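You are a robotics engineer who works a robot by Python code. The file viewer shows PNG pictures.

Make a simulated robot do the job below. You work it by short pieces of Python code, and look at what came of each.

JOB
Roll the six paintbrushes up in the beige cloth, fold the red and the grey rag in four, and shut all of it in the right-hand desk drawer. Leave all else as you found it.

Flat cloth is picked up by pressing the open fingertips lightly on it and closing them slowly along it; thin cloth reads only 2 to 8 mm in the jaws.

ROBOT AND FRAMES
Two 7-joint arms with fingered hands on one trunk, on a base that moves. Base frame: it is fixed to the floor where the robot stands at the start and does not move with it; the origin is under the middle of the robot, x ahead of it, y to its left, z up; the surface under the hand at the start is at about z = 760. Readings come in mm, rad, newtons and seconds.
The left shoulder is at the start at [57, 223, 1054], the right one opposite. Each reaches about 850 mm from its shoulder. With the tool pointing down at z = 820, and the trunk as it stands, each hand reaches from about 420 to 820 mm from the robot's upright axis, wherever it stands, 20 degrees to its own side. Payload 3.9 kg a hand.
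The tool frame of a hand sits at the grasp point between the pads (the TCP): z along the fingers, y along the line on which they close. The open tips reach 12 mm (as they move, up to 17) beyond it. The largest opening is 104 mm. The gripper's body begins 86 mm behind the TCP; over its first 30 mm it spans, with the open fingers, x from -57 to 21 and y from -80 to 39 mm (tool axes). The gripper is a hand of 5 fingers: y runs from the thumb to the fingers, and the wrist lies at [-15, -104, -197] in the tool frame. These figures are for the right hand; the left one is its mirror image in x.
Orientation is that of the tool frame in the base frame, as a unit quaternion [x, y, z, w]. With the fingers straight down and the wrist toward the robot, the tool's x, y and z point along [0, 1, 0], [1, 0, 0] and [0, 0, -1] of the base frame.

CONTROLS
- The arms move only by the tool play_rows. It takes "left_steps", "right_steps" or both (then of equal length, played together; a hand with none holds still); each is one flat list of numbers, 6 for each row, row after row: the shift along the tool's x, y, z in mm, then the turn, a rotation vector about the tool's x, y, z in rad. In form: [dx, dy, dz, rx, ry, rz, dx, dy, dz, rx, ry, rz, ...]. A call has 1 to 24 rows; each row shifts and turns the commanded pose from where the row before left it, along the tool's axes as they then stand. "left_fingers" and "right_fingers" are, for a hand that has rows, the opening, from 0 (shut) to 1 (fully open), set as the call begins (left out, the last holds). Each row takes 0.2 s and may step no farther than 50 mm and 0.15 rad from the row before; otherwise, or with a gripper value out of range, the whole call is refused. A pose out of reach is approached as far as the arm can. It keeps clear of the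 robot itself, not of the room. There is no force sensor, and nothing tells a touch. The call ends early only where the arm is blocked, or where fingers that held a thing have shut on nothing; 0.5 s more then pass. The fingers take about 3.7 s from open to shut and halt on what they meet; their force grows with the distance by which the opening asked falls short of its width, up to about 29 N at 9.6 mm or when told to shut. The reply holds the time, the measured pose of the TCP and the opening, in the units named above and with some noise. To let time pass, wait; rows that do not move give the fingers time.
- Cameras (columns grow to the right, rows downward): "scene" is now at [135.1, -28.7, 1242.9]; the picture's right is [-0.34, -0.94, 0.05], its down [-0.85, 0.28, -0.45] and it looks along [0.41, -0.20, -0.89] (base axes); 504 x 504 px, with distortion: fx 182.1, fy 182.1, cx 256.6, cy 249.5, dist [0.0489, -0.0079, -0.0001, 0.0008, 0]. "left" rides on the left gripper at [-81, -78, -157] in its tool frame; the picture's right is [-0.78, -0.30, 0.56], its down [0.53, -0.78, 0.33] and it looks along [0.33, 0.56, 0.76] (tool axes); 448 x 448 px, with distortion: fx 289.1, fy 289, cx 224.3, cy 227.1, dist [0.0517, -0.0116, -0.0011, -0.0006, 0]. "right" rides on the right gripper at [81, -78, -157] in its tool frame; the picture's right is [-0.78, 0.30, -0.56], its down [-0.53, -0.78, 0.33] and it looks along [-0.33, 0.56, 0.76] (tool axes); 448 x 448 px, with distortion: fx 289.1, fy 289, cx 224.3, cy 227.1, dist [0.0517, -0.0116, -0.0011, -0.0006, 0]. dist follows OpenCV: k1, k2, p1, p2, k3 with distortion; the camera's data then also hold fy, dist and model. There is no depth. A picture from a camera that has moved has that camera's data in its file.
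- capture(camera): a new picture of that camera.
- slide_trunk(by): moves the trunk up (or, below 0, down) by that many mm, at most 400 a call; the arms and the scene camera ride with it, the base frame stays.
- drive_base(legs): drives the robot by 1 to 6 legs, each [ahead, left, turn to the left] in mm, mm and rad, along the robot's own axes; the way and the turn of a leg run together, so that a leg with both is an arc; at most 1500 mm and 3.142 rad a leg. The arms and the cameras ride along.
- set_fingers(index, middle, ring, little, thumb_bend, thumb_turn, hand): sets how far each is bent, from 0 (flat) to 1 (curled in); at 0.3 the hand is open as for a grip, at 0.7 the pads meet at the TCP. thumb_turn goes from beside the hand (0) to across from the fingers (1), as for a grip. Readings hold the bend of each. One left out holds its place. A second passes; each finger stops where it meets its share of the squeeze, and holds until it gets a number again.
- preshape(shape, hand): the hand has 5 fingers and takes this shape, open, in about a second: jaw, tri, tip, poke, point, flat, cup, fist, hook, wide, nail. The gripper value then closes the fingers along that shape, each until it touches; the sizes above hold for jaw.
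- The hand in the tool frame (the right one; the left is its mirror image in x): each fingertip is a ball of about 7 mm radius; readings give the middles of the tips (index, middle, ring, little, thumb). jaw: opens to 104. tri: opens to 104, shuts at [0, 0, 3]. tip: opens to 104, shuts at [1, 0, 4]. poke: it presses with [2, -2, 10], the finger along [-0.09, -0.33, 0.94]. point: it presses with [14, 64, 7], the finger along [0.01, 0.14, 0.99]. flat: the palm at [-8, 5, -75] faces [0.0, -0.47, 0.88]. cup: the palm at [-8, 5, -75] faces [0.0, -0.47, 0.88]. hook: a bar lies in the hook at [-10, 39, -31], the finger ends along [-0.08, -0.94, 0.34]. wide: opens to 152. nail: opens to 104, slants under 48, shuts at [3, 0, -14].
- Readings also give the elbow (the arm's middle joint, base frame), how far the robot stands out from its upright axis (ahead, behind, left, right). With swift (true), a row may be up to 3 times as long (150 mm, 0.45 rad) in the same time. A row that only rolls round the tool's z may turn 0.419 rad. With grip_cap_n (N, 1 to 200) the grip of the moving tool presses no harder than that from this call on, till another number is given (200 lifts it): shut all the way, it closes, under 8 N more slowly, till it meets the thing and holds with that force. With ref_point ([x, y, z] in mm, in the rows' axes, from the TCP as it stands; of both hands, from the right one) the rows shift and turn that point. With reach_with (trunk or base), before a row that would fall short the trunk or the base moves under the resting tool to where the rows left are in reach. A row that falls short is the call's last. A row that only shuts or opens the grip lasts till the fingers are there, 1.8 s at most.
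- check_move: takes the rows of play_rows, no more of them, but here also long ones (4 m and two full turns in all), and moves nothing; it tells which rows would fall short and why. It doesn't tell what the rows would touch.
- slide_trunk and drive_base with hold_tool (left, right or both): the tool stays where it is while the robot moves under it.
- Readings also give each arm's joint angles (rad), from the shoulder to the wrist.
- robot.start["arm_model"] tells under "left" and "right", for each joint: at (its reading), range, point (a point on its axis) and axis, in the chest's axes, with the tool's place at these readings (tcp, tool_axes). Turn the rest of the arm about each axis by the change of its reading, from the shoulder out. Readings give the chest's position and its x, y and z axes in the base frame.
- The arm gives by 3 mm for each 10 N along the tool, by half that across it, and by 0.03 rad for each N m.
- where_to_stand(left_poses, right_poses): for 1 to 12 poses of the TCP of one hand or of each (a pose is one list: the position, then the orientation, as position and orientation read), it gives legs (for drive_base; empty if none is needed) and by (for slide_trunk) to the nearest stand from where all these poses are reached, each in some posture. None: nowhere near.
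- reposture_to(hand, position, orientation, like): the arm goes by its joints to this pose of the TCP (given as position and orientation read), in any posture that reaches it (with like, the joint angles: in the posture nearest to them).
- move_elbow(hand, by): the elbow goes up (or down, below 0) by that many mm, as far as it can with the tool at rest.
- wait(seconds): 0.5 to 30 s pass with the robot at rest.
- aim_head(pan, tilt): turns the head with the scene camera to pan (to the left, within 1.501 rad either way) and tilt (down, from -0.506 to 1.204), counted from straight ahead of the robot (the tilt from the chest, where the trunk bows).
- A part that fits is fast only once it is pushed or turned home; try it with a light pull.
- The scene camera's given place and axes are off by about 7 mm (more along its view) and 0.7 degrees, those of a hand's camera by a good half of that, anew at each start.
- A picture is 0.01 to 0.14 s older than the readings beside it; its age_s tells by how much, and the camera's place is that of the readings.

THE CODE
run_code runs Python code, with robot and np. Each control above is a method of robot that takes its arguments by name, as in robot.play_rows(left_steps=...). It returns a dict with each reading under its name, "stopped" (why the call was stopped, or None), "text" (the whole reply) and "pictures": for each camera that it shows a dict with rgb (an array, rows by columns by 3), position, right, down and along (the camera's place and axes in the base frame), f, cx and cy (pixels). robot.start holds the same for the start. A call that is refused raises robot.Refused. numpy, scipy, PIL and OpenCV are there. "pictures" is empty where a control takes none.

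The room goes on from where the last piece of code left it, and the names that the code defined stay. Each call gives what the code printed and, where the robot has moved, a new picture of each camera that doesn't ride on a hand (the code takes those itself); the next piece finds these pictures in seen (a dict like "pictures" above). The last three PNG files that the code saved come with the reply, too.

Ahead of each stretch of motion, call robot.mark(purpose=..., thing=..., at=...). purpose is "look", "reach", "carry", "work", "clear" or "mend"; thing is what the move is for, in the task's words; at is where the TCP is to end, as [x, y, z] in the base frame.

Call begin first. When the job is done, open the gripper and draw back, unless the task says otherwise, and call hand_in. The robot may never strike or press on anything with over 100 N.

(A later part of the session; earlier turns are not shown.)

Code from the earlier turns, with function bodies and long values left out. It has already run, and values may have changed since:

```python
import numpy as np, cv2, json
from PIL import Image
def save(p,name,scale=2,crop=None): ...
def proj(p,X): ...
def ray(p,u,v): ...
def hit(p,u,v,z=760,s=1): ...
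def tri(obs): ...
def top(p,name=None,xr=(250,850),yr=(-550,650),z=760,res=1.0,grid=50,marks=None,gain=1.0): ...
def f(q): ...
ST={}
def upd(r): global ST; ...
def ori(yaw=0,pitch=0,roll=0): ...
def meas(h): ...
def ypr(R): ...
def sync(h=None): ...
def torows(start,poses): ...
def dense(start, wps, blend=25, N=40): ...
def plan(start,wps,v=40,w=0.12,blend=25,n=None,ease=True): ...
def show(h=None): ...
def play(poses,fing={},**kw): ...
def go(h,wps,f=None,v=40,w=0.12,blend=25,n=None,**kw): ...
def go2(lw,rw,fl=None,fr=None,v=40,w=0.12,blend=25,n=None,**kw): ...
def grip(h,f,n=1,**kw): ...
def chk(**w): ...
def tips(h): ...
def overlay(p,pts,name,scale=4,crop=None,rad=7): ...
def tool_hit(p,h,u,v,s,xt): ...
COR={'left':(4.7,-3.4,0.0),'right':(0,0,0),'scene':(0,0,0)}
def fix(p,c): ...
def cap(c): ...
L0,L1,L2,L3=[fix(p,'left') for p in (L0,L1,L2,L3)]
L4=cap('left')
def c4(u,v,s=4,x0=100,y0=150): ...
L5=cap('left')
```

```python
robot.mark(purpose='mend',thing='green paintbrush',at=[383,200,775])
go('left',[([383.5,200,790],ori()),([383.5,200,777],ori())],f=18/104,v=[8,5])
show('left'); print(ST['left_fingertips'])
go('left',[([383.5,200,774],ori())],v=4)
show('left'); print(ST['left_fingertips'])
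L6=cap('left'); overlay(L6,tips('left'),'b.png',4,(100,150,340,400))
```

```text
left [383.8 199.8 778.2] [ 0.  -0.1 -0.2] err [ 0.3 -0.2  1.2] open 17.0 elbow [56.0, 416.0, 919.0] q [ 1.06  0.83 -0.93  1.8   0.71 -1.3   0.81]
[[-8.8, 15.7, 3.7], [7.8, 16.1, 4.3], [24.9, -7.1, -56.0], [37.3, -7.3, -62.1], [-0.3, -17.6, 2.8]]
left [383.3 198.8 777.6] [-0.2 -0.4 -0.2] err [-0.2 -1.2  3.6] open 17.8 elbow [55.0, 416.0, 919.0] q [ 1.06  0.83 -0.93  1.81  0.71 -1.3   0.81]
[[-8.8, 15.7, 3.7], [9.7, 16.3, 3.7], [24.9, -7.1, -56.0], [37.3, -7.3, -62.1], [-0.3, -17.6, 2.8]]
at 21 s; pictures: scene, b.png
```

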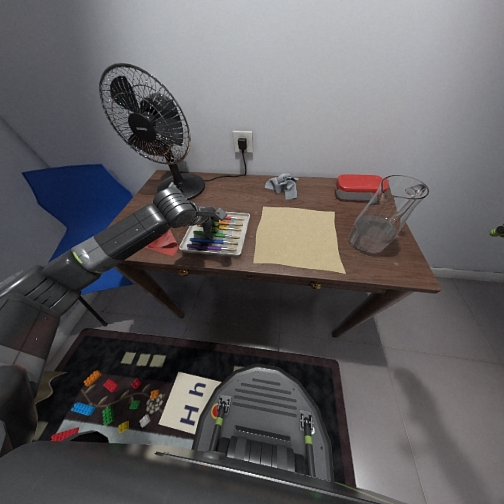

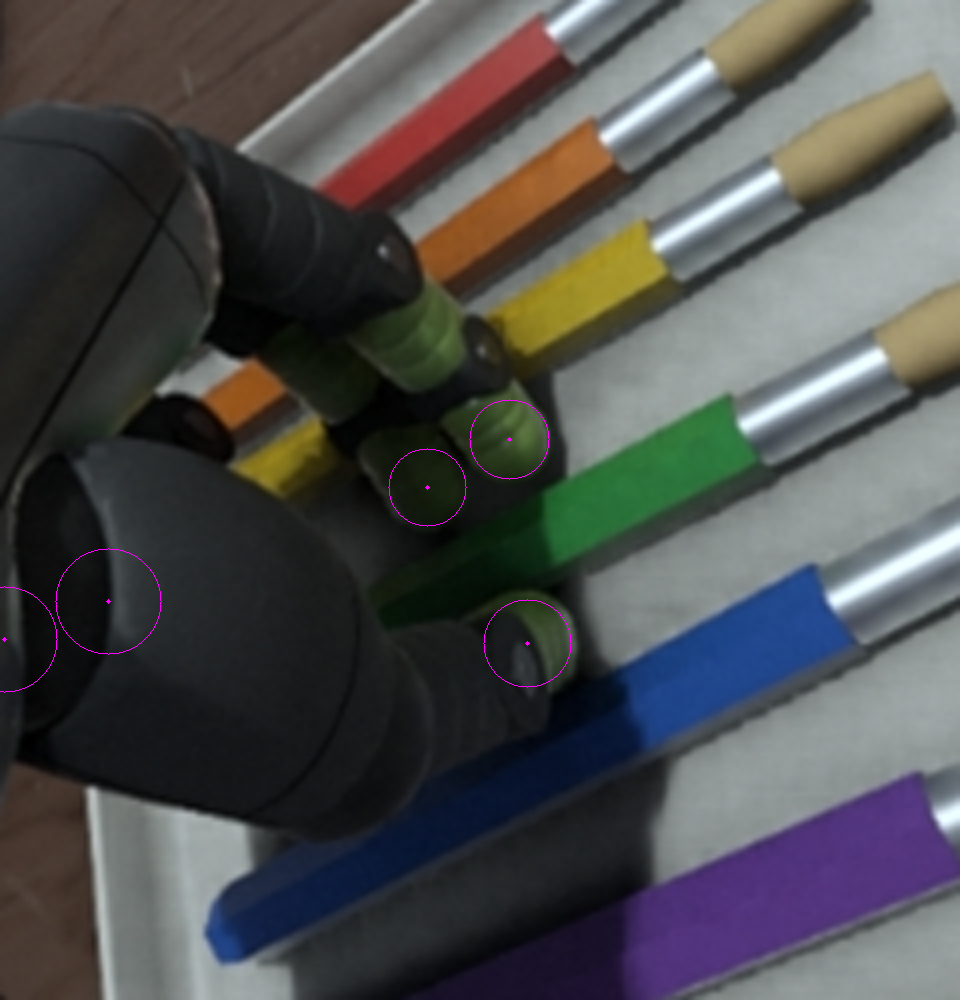

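```python
go('left',[([383.5,200,778.5],ori())],v=5)
show('left')
COR['left']=(4.7,-3.4,2.0)
rt=np.array([-0.7763,-0.2934,0.5579]);dn=np.array([0.5328,-0.7783,0.332]);al=np.array([0.3368,0.555,0.7606])
LT=dict(L0); LT.update(position=np.array([-80.8,-78.1,-157.4])+4.7*rt-3.4*dn+2*al,right=rt,down=dn,along=al)
def th(u,v,s,xt):
    d=ray(LT,(u+.5)/s-.5,(v+.5)/s-.5);o=LT['position'];return np.round(o+d*(xt-o[0])/d[0],1)
print('nail thumb joint',th(465,682,2,-11),th(465,682,2,-9),'tip',th(436,612,2,-1.3))
print('nail index DIP',th(403,462,2,-11),'PIP',th(358,400,2,-12),'tip',th(411,513,2,-3.4))
print('tri thumb joint',th(463,638,2,-10),'index DIP',th(441,474,2,-15),'PIP',th(393,425,2,-16))
save(L2,'a.png',8,(160,185,260,365))
save(L0,'b.png',8,(200,330,290,420))
```

```text
left [383.4 200.3 778.3] [ 0.   0.  -0.3] err [-0.1  0.3 -0.2] open 17.6 elbow [55.0, 416.0, 919.0] q [ 1.06  0.83 -0.93  1.81  0.71 -1.31  0.81]
nail thumb joint [-11.  -41.1 -25.4] [ -9.  -40.2 -22. ] tip [ -1.3 -16.5 -12.8]
nail index DIP [-11.   28.9 -21.9] PIP [-12.   45.8 -38.8] tip [ -3.4  16.6 -13.4]
tri thumb joint [-10.  -28.8 -17.8] index DIP [-15.   27.2  -6.9] PIP [-16.   37.  -29.7]
at 22 s; pictures: scene, a.png, b.png
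```

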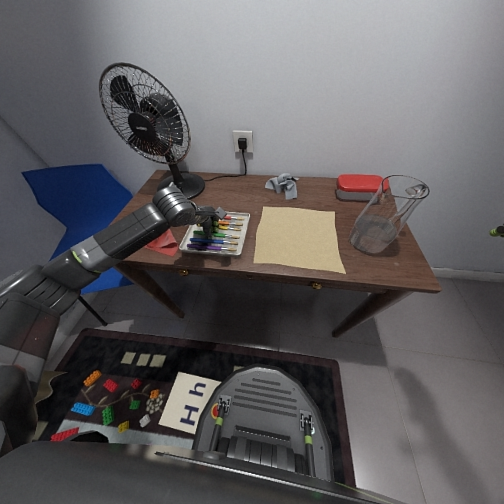

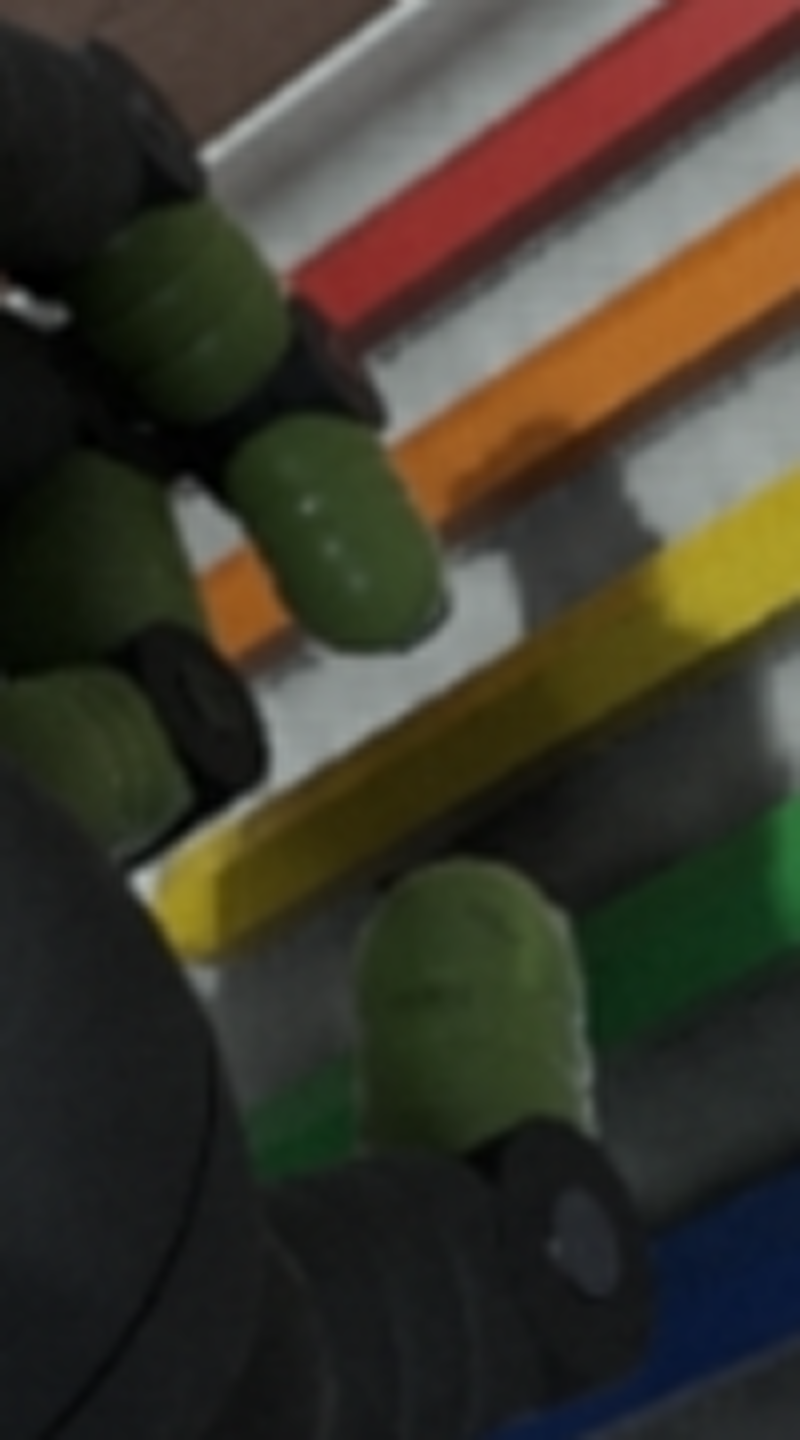

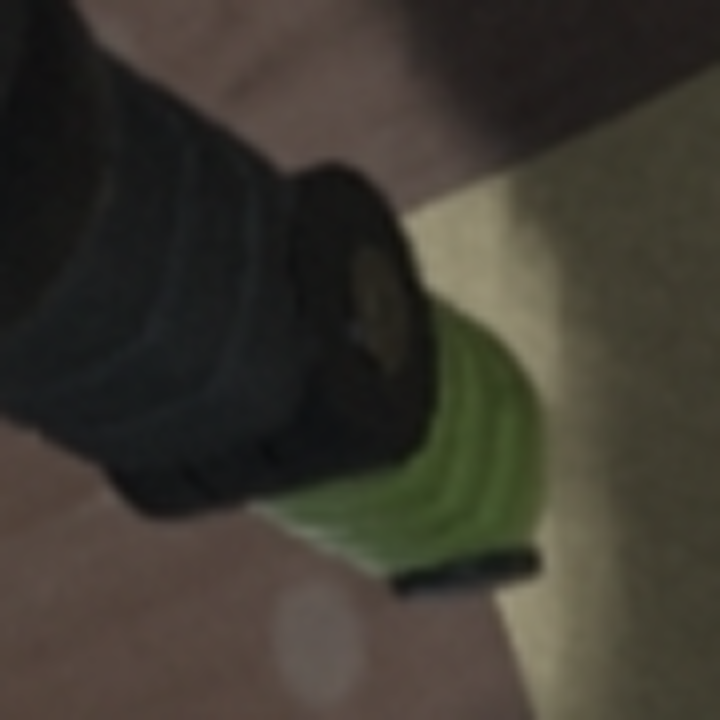

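```python
go('left',[([383.5,200,779.5],ori())],f=35/104,n=1)
grip('left',35/104,n=1)
show('left')
go('left',[([385,200,800],ori())],v=12)
r=upd(robot.preshape(shape='nail',hand='left'))
grip('left',17/104,n=8)
go('left',[([386,200,777],ori())],v=4)
show('left'); print(ST['left_fingertips'])
L7=cap('left'); overlay(L7,tips('left'),'b.png',4,(100,150,340,400))
top(L7,'c.png',xr=(280,520),yr=(50,320),z=768.5,res=0.3,grid=20)
```

```text
left [383.  200.3 779.4] [ 0.   0.  -0.3] err [-0.5  0.3 -0.1] open 33.8 elbow [55.0, 416.0, 920.0] q [ 1.07  0.84 -0.93  1.81  0.72 -1.31  0.81]
left [386.4 199.9 777. ] [0.  0.1 0.2] err [ 0.4 -0.1  0. ] open 17.0 elbow [58.0, 413.0, 918.1] q [ 1.07  0.82 -0.93  1.79  0.71 -1.31  0.8 ]
[[-2.9, 16.2, -13.9], [8.2, -4.2, -46.8], [25.1, -7.3, -54.9], [35.8, -8.0, -62.0], [-1.7, -15.7, -14.6]]
at 30 s; pictures: scene, b.png, c.png
```

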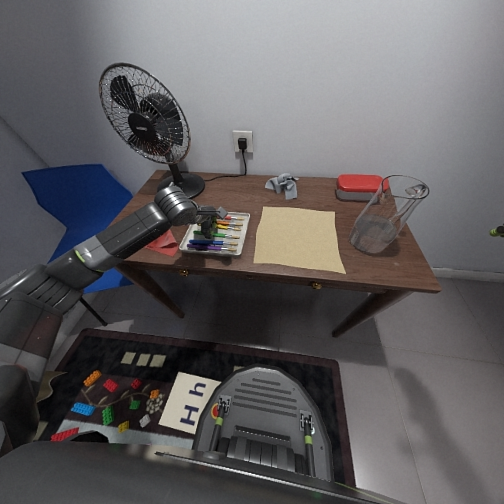

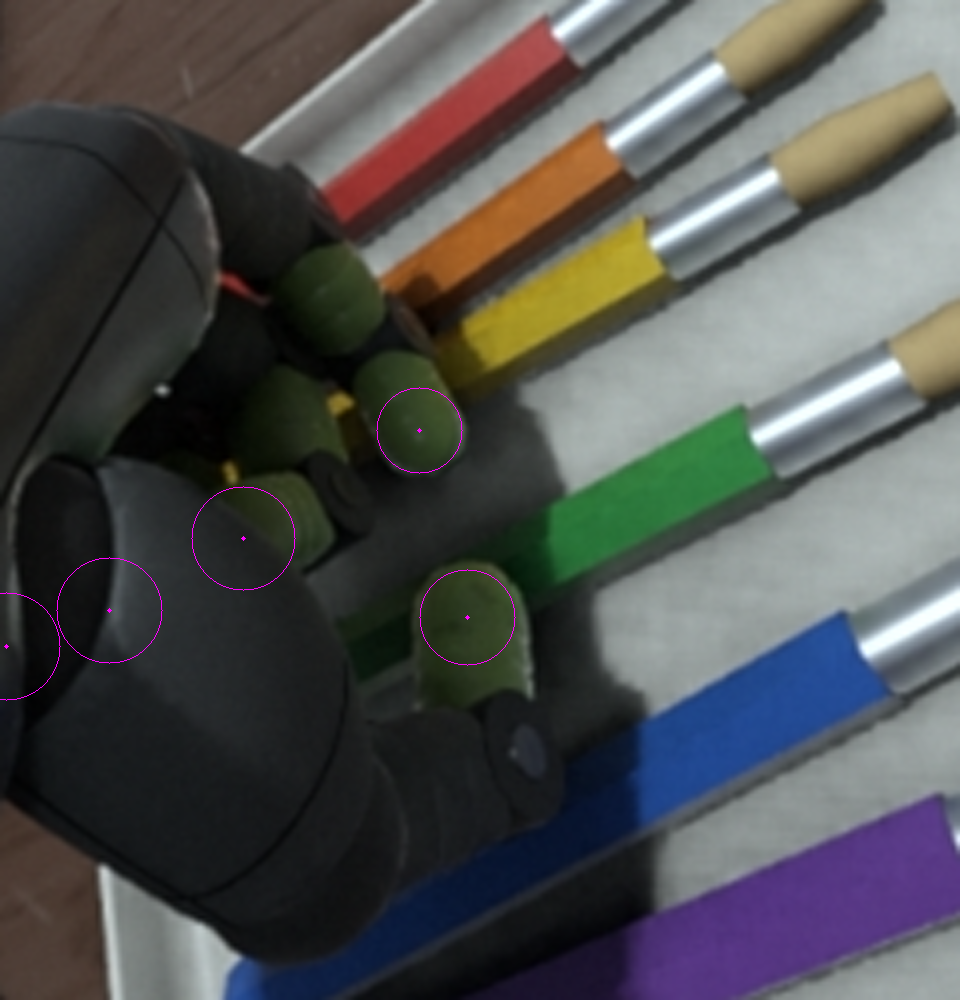

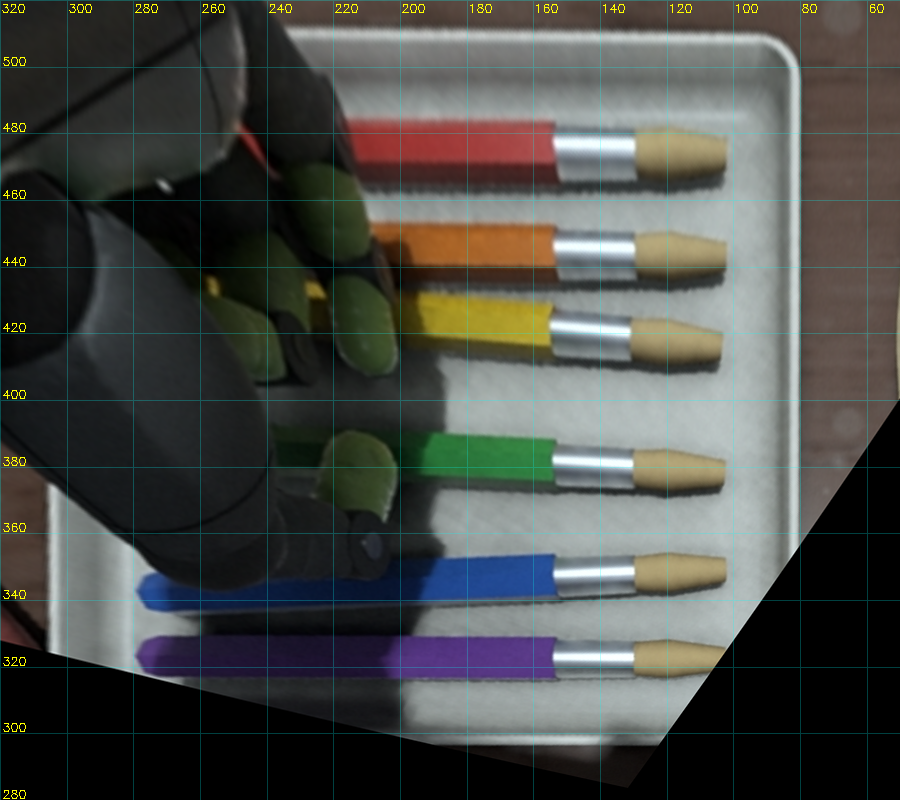

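```python
go('left',[([385.5,200,762],ori())],v=6)
show('left'); print(ST['left_fingertips'])
go('left',[([385.5,200,759],ori())],v=6)
show('left'); print(ST['left_fingertips'])
L8=cap('left'); overlay(L8,tips('left'),'b.png',4,(100,150,340,400))
```

```text
left [385.7 199.8 765.7] [-0.  -0.2  0.1] err [ 0.2 -0.2  3.7] open 17.4 elbow [54.0, 413.0, 913.0] q [ 1.04  0.82 -0.93  1.79  0.68 -1.28  0.81]
[[-2.9, 16.2, -13.9], [8.2, -4.2, -46.8], [25.1, -7.3, -54.9], [35.8, -8.0, -62.0], [-1.7, -15.7, -14.6]]
left [385.9 199.7 765.4] [ 0.  -0.8  0. ] err [ 0.4 -0.3  6.4] open 17.0 elbow [53.0, 413.0, 912.0] q [ 1.03  0.82 -0.93  1.79  0.67 -1.27  0.81]
[[-2.9, 16.2, -13.9], [8.2, -4.2, -46.8], [25.1, -7.3, -54.9], [35.8, -8.0, -62.0], [-1.7, -15.7, -14.6]]
at 32 s; pictures: scene, b.png
```

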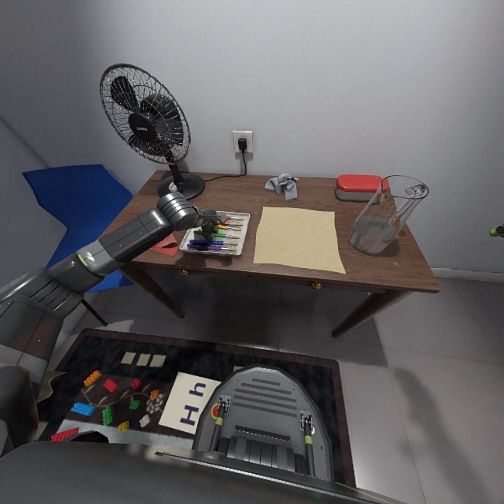

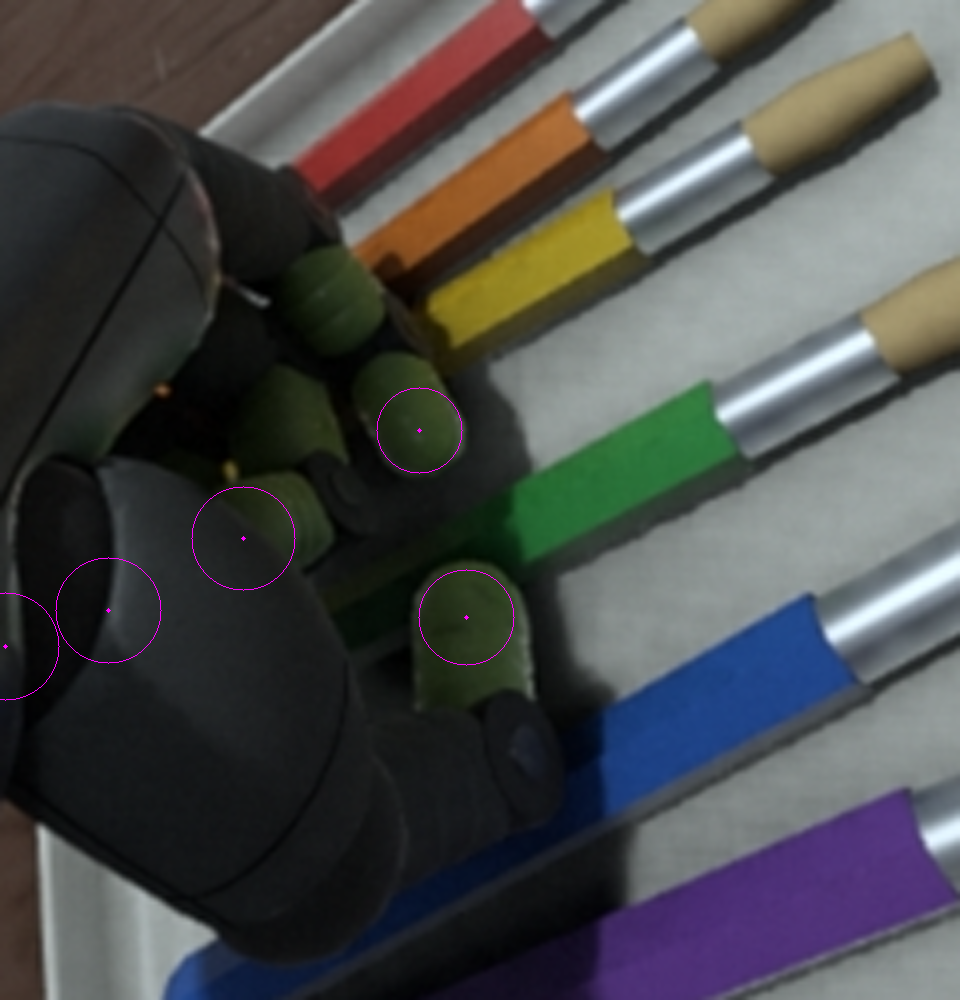

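```python
go('left',[([385.5,200,764.5],ori())],v=8)
show('left')
L9=cap('left')
ims=[top(p,None,xr=(310,460),yr=(90,290),z=770,res=0.25,grid=0) for p in (L7,L8,L9)]
Image.fromarray(np.concatenate([np.clip(i*1.5,0,255).astype(np.uint8) for i in ims[:2]],1)).save('a.png')
Image.fromarray(np.clip(128+2*(ims[1].astype(int)-ims[0]),0,255).astype(np.uint8)).save('b.png')
S=cap('scene'); S['rgb']=np.clip(np.mean([cap('scene')['rgb'] for i in range(4)],0)*1.6,0,255).astype(np.uint8); overlay(S,tips('left')[[0,4]],'c.png',14,(175,200,245,260))
```

```text
left [385.5 199.9 766.1] [-0.  -0.2  0.1] err [ 0.  -0.1  1.6] open 17.3 elbow [54.0, 413.0, 913.0] q [ 1.04  0.82 -0.93  1.79  0.68 -1.28  0.81]
at 33 s; pictures: scene, a.png, b.png, c.png
```

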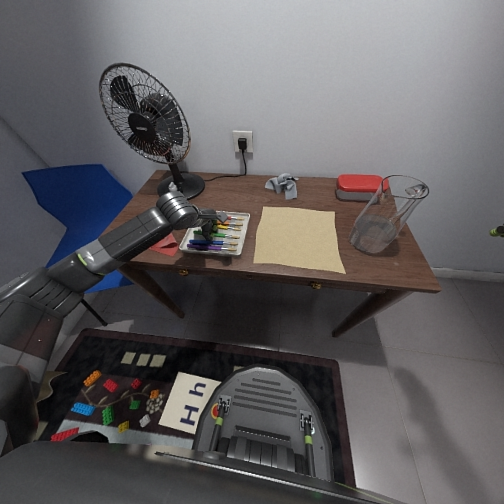

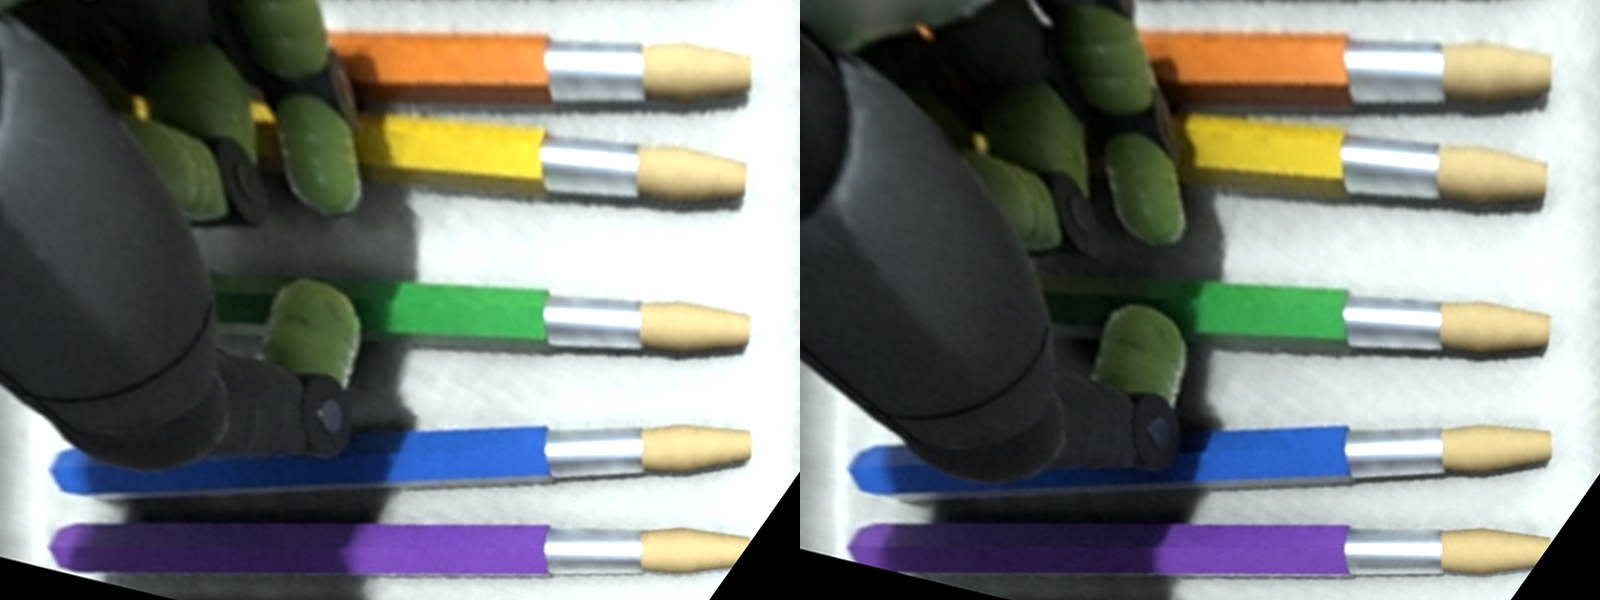

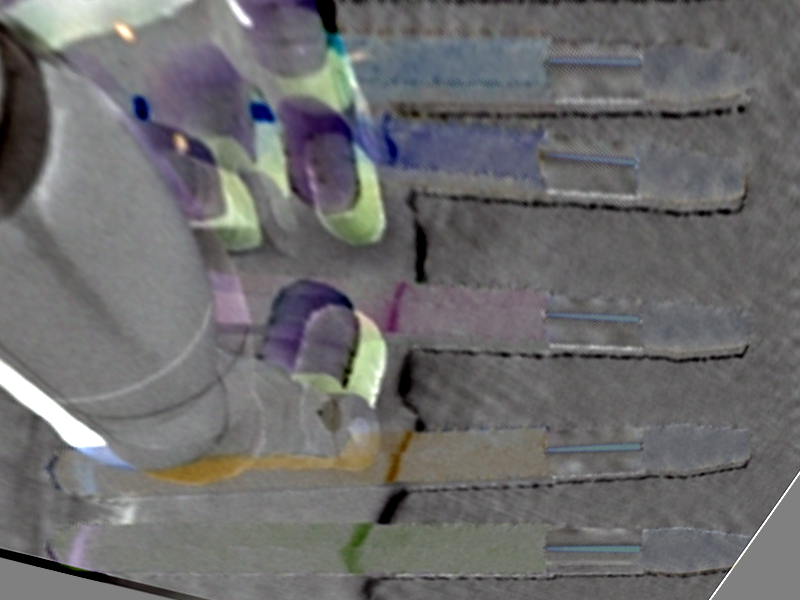

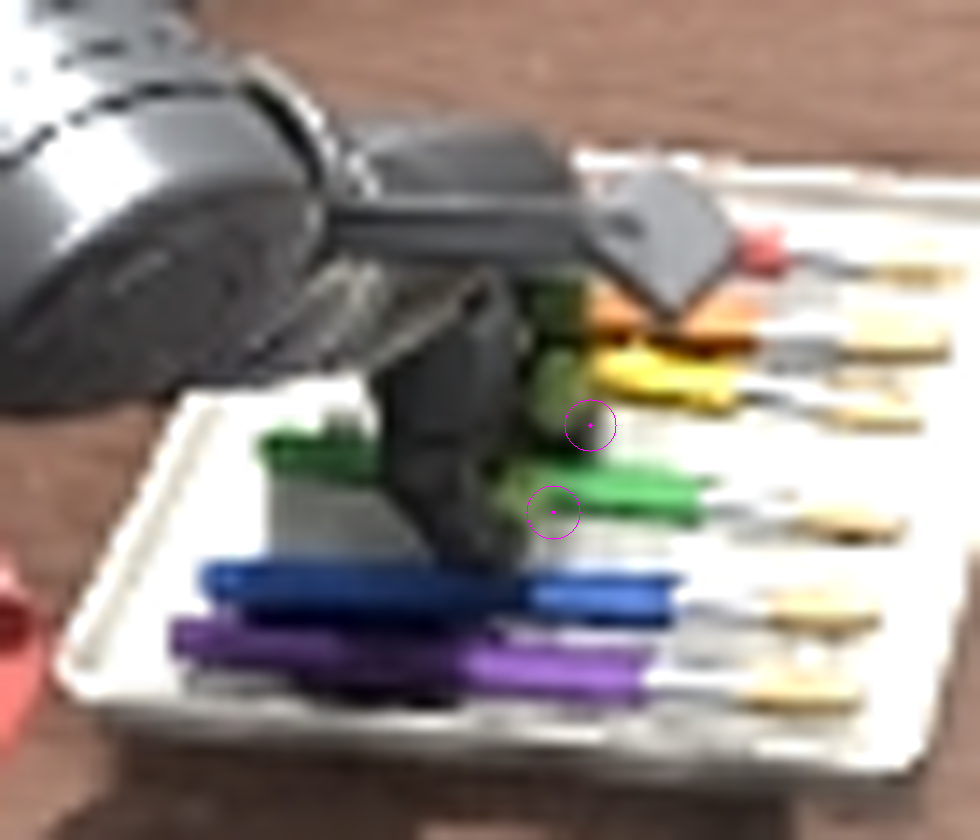

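```python
robot.mark(purpose='reach',thing='green paintbrush',at=[385,200,765])
grip('left',0,n=1,grip_cap_n=5)
show('left'); print(ST['left_fingertips'])
L10=cap('left'); overlay(L10,tips('left')[[0,4]],'b.png',4,(100,150,340,400))
```

```text
left [385.5 199.7 766.2] [0.  0.1 0.2] err [ 0.  -0.3  1.7] open 5.4 elbow [55.0, 412.0, 913.0] q [ 1.04  0.82 -0.93  1.78  0.69 -1.29  0.8 ]
[[-4.1, 8.5, -14.0], [8.3, -3.7, -52.1], [25.0, -7.4, -59.5], [36.1, -8.2, -65.7], [-2.1, -12.7, -14.9]]
at 34 s; pictures: scene, b.png
```

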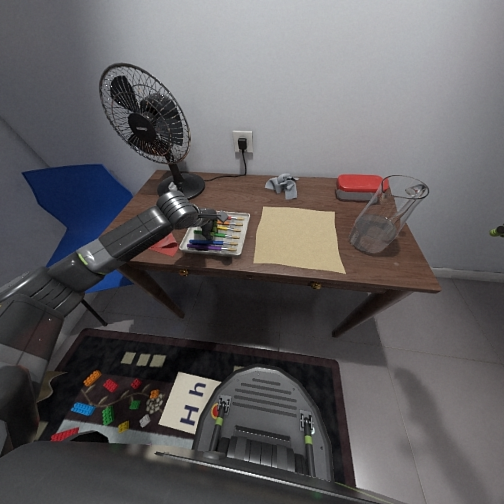

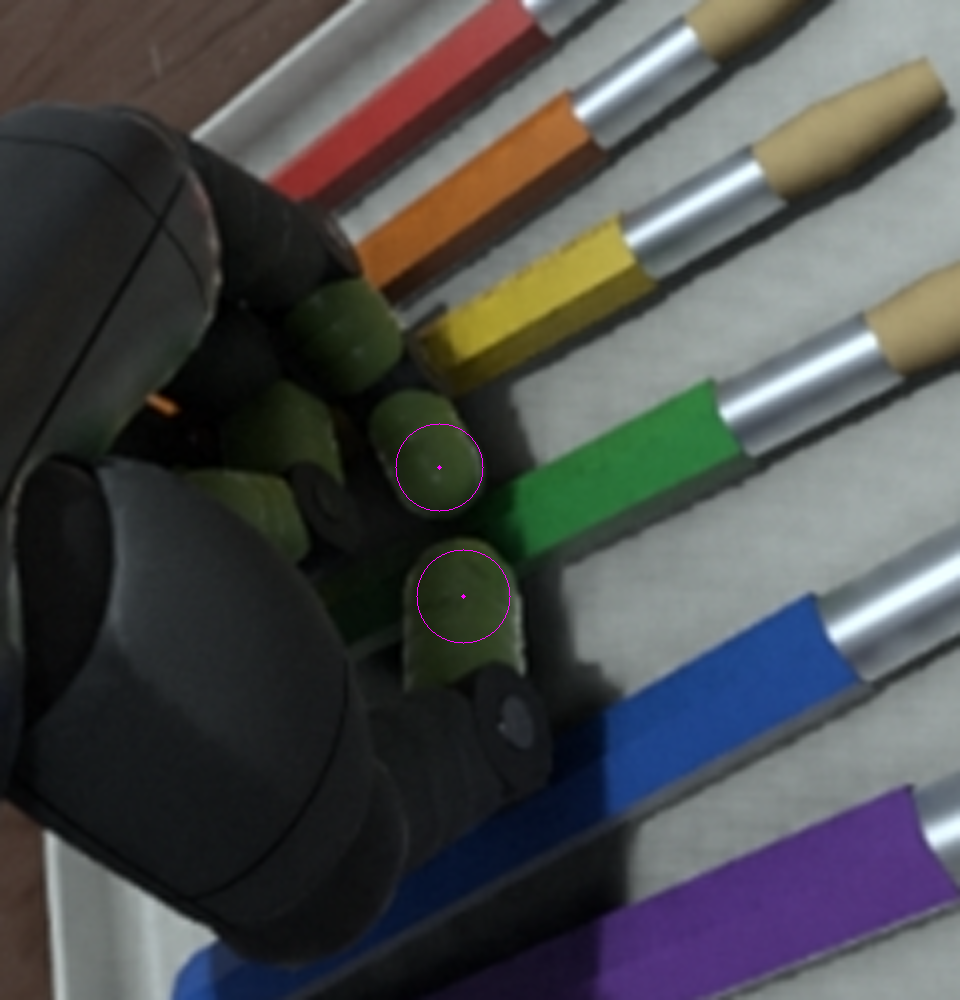

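```python
robot.mark(purpose='mend',thing='room beside the green paintbrush',at=[386,190,780])
go('left',[([385.5,200,775],ori()),([385.5,192,800],ori())],f=20/104,v=12,grip_cap_n=8)
r=upd(robot.preshape(shape='tri',hand='left'))
go('left',[([385,188,793],ori())],f=20/104,n=13)
L=cap('left'); top(L,'a.png',xr=(280,520),yr=(50,320),z=768.5,res=0.3,grid=20)
show('left')
```

```text
left [385.4 188.1 793.2] [0.  0.1 0.2] err [0.4 0.1 0.2] open 21.8 elbow [67.0, 409.0, 923.0] q [ 1.11  0.8  -0.94  1.81  0.72 -1.36  0.82]
at 41 s; pictures: scene, a.png
```

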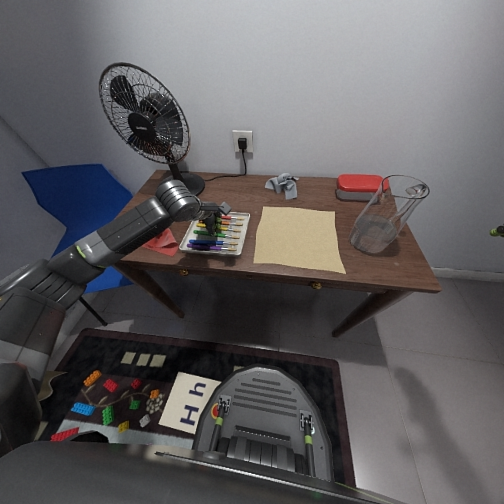

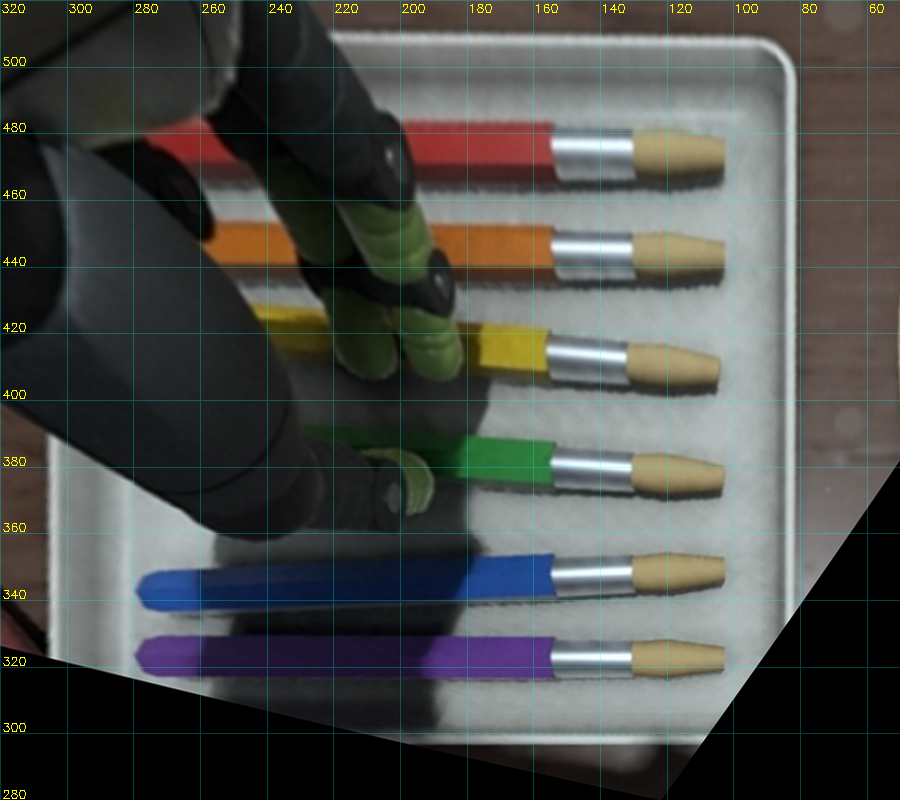

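```python
go('left',[([383,188,779.5],ori())],v=6)
go('left',[([386,188,779],ori())],f=67/104,n=9)
show('left'); print(ST['left_fingertips'])
L=cap('left'); save(L,'b.png',2)
go('left',[([386,192,800],ori())],v=12)
L=cap('left'); top(L,'a.png',xr=(280,520),yr=(50,320),z=768.5,res=0.3,grid=20)
```

```text
left [386.3 188.4 778.7] [0.  0.1 0.2] err [ 0.3  0.4 -0.3] open 65.1 elbow [64.0, 407.0, 917.0] q [ 1.08  0.8  -0.94  1.8   0.7  -1.33  0.82]
[[-9.5, 39.7, 4.0], [7.8, 40.4, 4.6], [25.0, -7.0, -56.4], [37.0, -7.5, -62.0], [-0.2, -40.7, 2.6]]
at 46 s; pictures: scene, b.png, a.png
```

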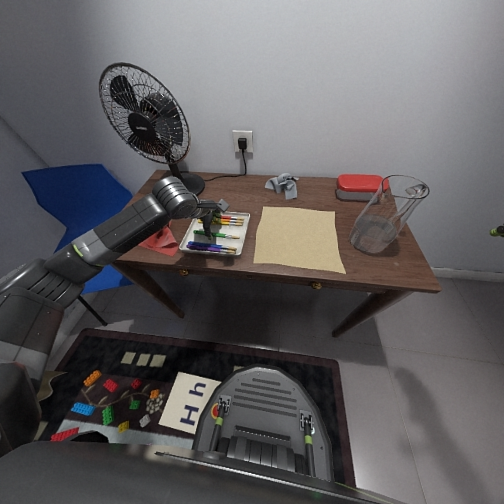

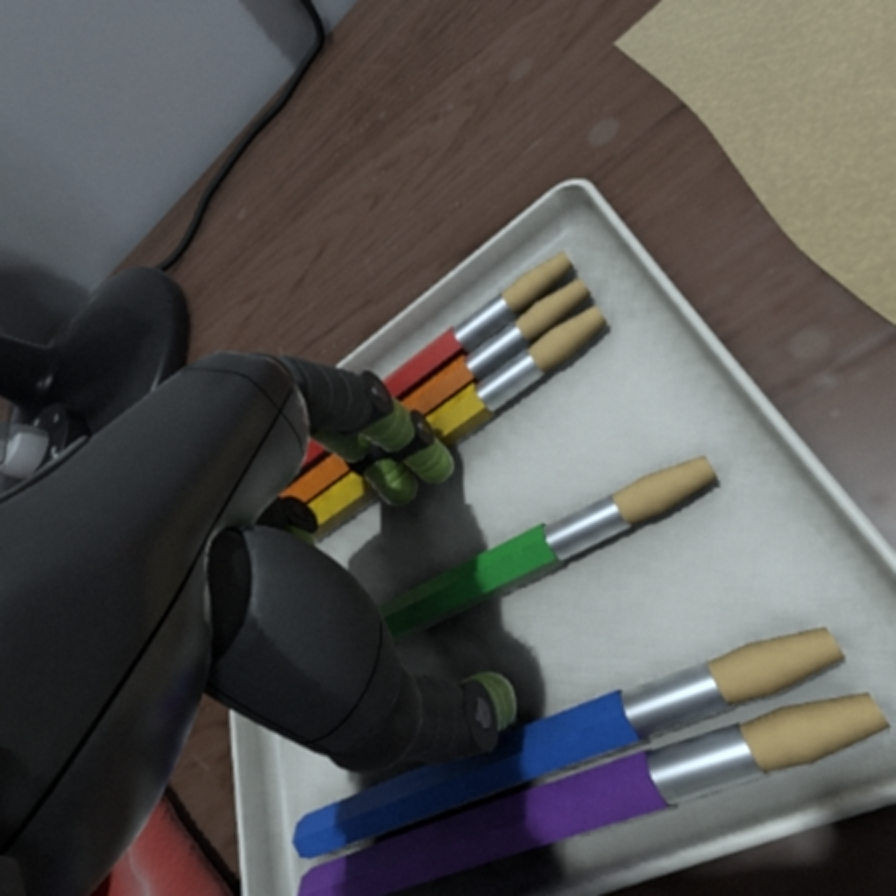

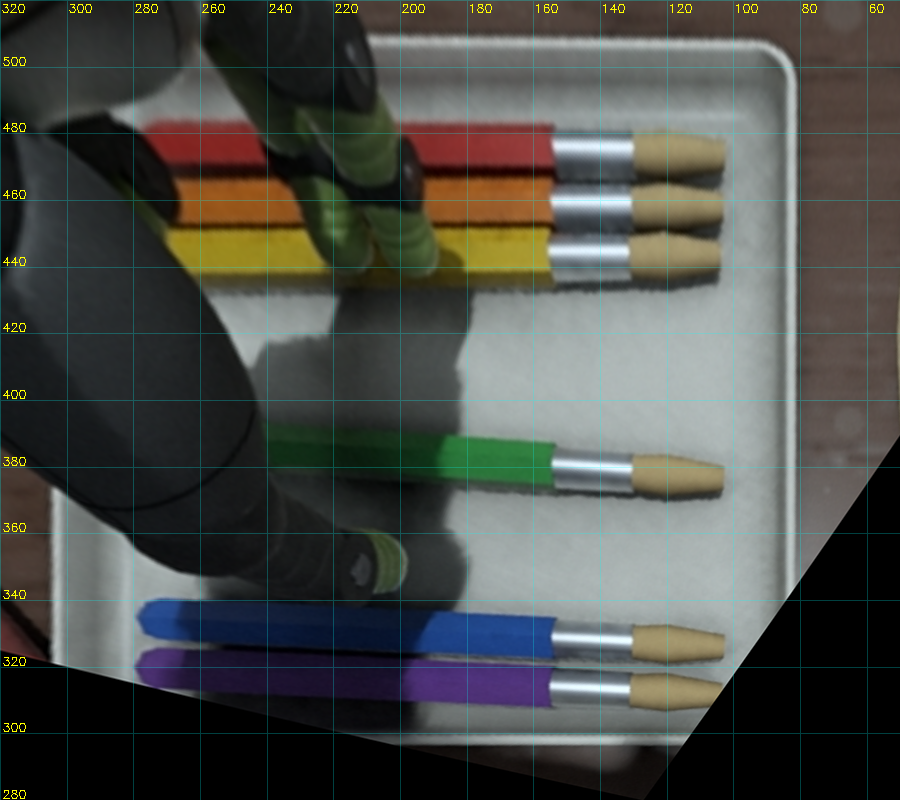

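```python
robot.mark(purpose='reach',thing='green paintbrush',at=[385,192,757])
r=upd(robot.preshape(shape='nail',hand='left'))
go('left',[([385,192,790],ori())],f=20/104,n=11)
go('left',[([385,192,763],ori())],v=8)
show('left'); print(ST['left_fingertips'])
go('left',[([385,192,759],ori())],v=4)
show('left'); print(ST['left_fingertips'])
L=cap('left'); overlay(L,tips('left')[[0,4]],'b.png',4,(100,150,340,400))
```

```text
left [385.5 192.6 762.7] [0.  0.1 0.2] err [ 0.5  0.6 -0.3] open 21.0 elbow [58.0, 408.0, 911.0] q [ 1.04  0.8  -0.94  1.78  0.67 -1.3   0.82]
[[-2.3, 17.3, -14.0], [9.1, -4.4, -47.4], [25.0, -7.0, -56.4], [36.2, -8.5, -61.9], [-1.8, -17.5, -14.8]]
left [385.9 193.  758.5] [0.  0.1 0.2] err [ 0.9  1.  -0.5] open 21.0 elbow [57.0, 408.0, 909.0] q [ 1.04  0.8  -0.94  1.78  0.67 -1.29  0.82]
[[-2.3, 17.3, -14.0], [9.1, -4.4, -47.4], [25.0, -7.0, -56.4], [36.2, -8.5, -61.9], [-1.8, -17.5, -14.8]]
at 53 s; pictures: scene, b.png
```

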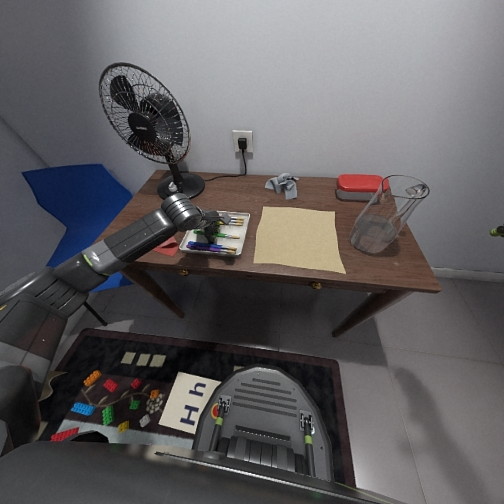

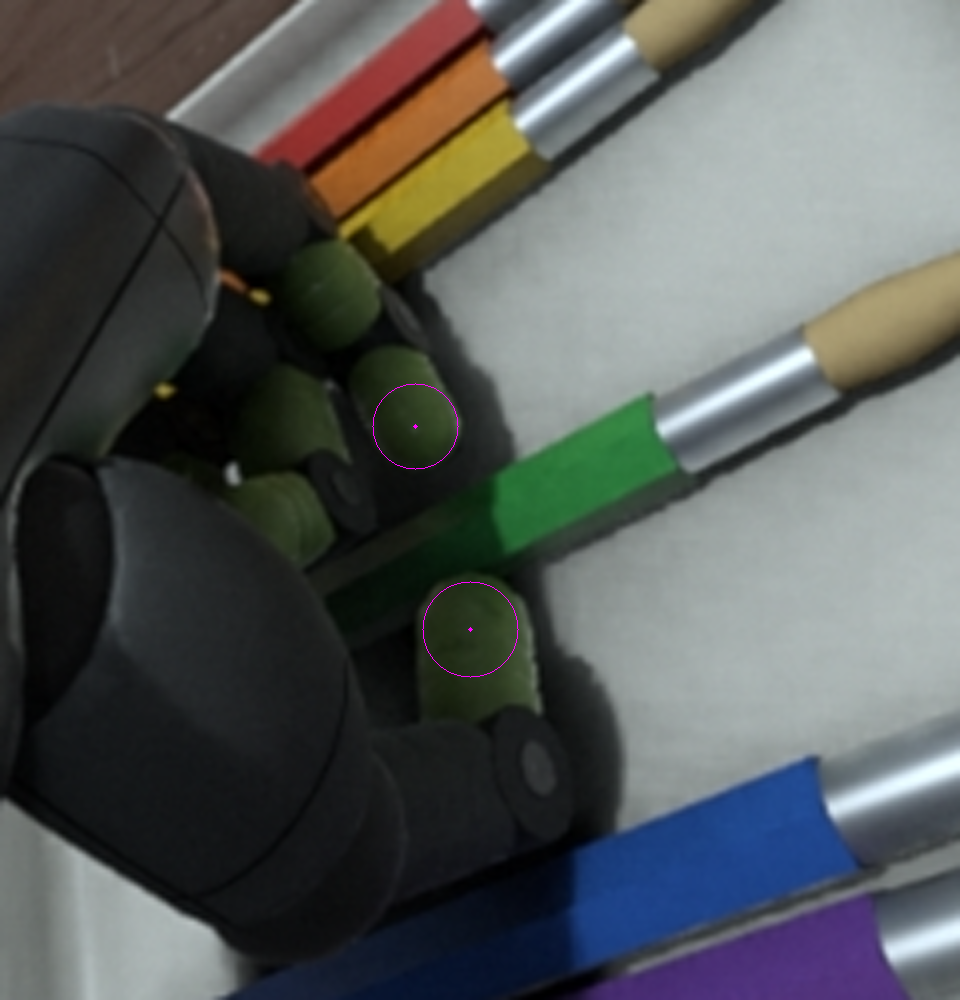

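```python
go('left',[([385,192,754.5],ori())],v=4)
show('left'); print(ST['left_fingertips'])
if ST['left_position'][2]-754.5<0.3:
    go('left',[([385,192,752],ori())],v=4); show('left')
grip('left',0,n=1,grip_cap_n=5)
show('left'); print(ST['left_fingertips'])
L=cap('left'); overlay(L,tips('left')[[0,4]],'b.png',4,(100,150,340,400))
```

```text
left [385.7 192.1 756.5] [-0.  -0.1  0.1] err [0.7 0.1 2. ] open 21.0 elbow [57.0, 408.0, 908.0] q [ 1.03  0.8  -0.94  1.78  0.66 -1.28  0.82]
[[-2.3, 17.3, -14.0], [9.1, -4.4, -47.4], [25.0, -7.0, -56.4], [36.2, -8.5, -61.9], [-1.8, -17.5, -14.8]]
left [386.1 192.4 756.3] [-0.  -0.1  0.1] err [1.1 0.4 1.8] open 11.8 elbow [57.0, 408.0, 908.0] q [ 1.03  0.8  -0.94  1.78  0.66 -1.28  0.82]
[[-4.2, 12.9, -15.6], [8.9, -3.8, -52.1], [25.2, -8.3, -60.0], [36.0, -8.4, -67.2], [-3.1, -13.2, -16.0]]
at 55 s; pictures: scene, b.png
```

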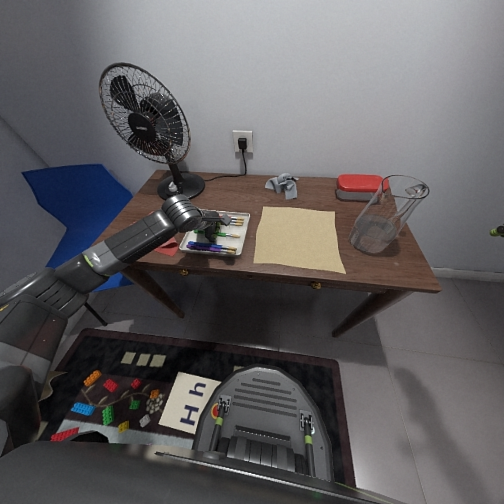

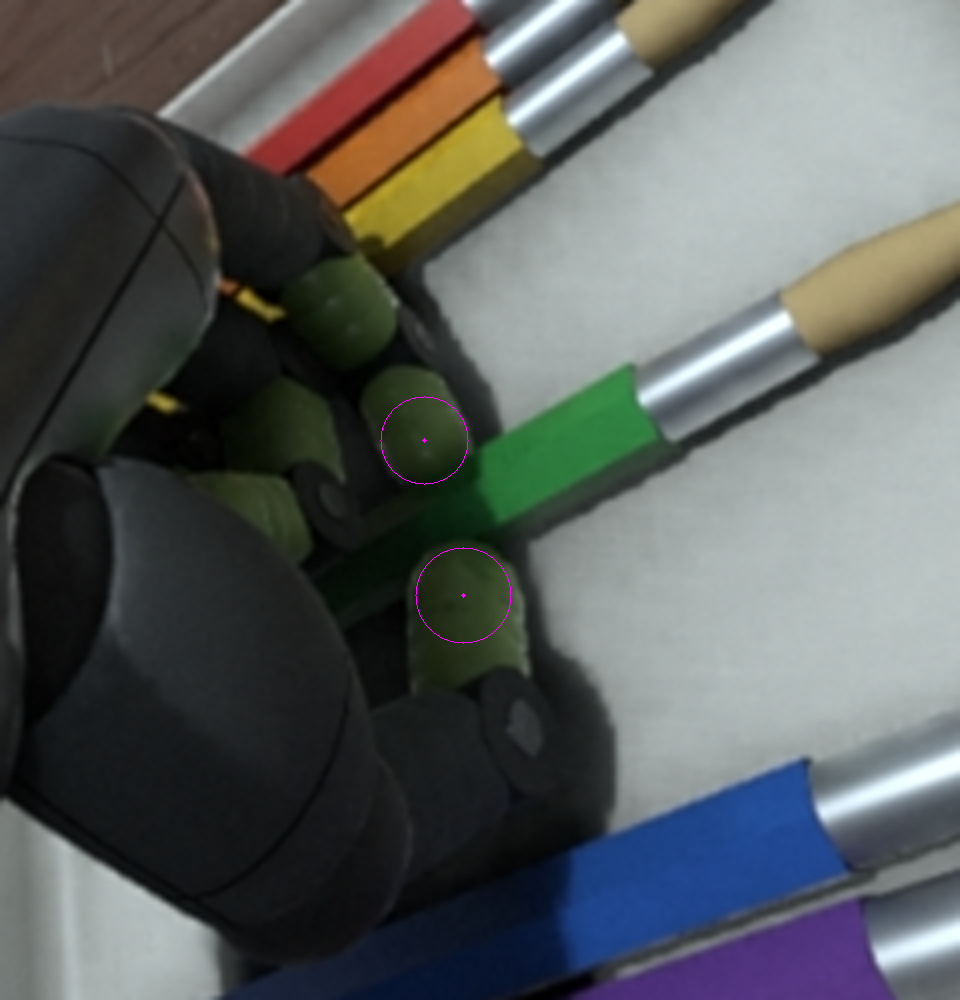

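```python
robot.mark(purpose='carry',thing='green paintbrush',at=[408,-93,758])
go('left',[([385,192,778],ori()),([388,170,805],ori()),([408,-70,800],ori()),([408,-93,775],ori())],v=[8,20,40,20],blend=30)
show('left')
L=cap('left'); save(L,'a.png',2); top(L,'b.png',xr=(260,600),yr=(-280,100),z=761.5,res=0.5,grid=20)
S=cap('scene'); top(S,'c.png',xr=(240,620),yr=(-300,340),z=761.5,res=0.6,grid=50)
```

```text
left [408.8 -92.7 774.9] [0.  0.1 0.2] err [ 0.8  0.3 -0.1] open 10.6 elbow [161.0, 185.0, 911.0] q [ 1.26  0.06 -1.16  1.35  0.44 -1.5   1.08]
at 58 s; pictures: scene, a.png, b.png, c.png
```

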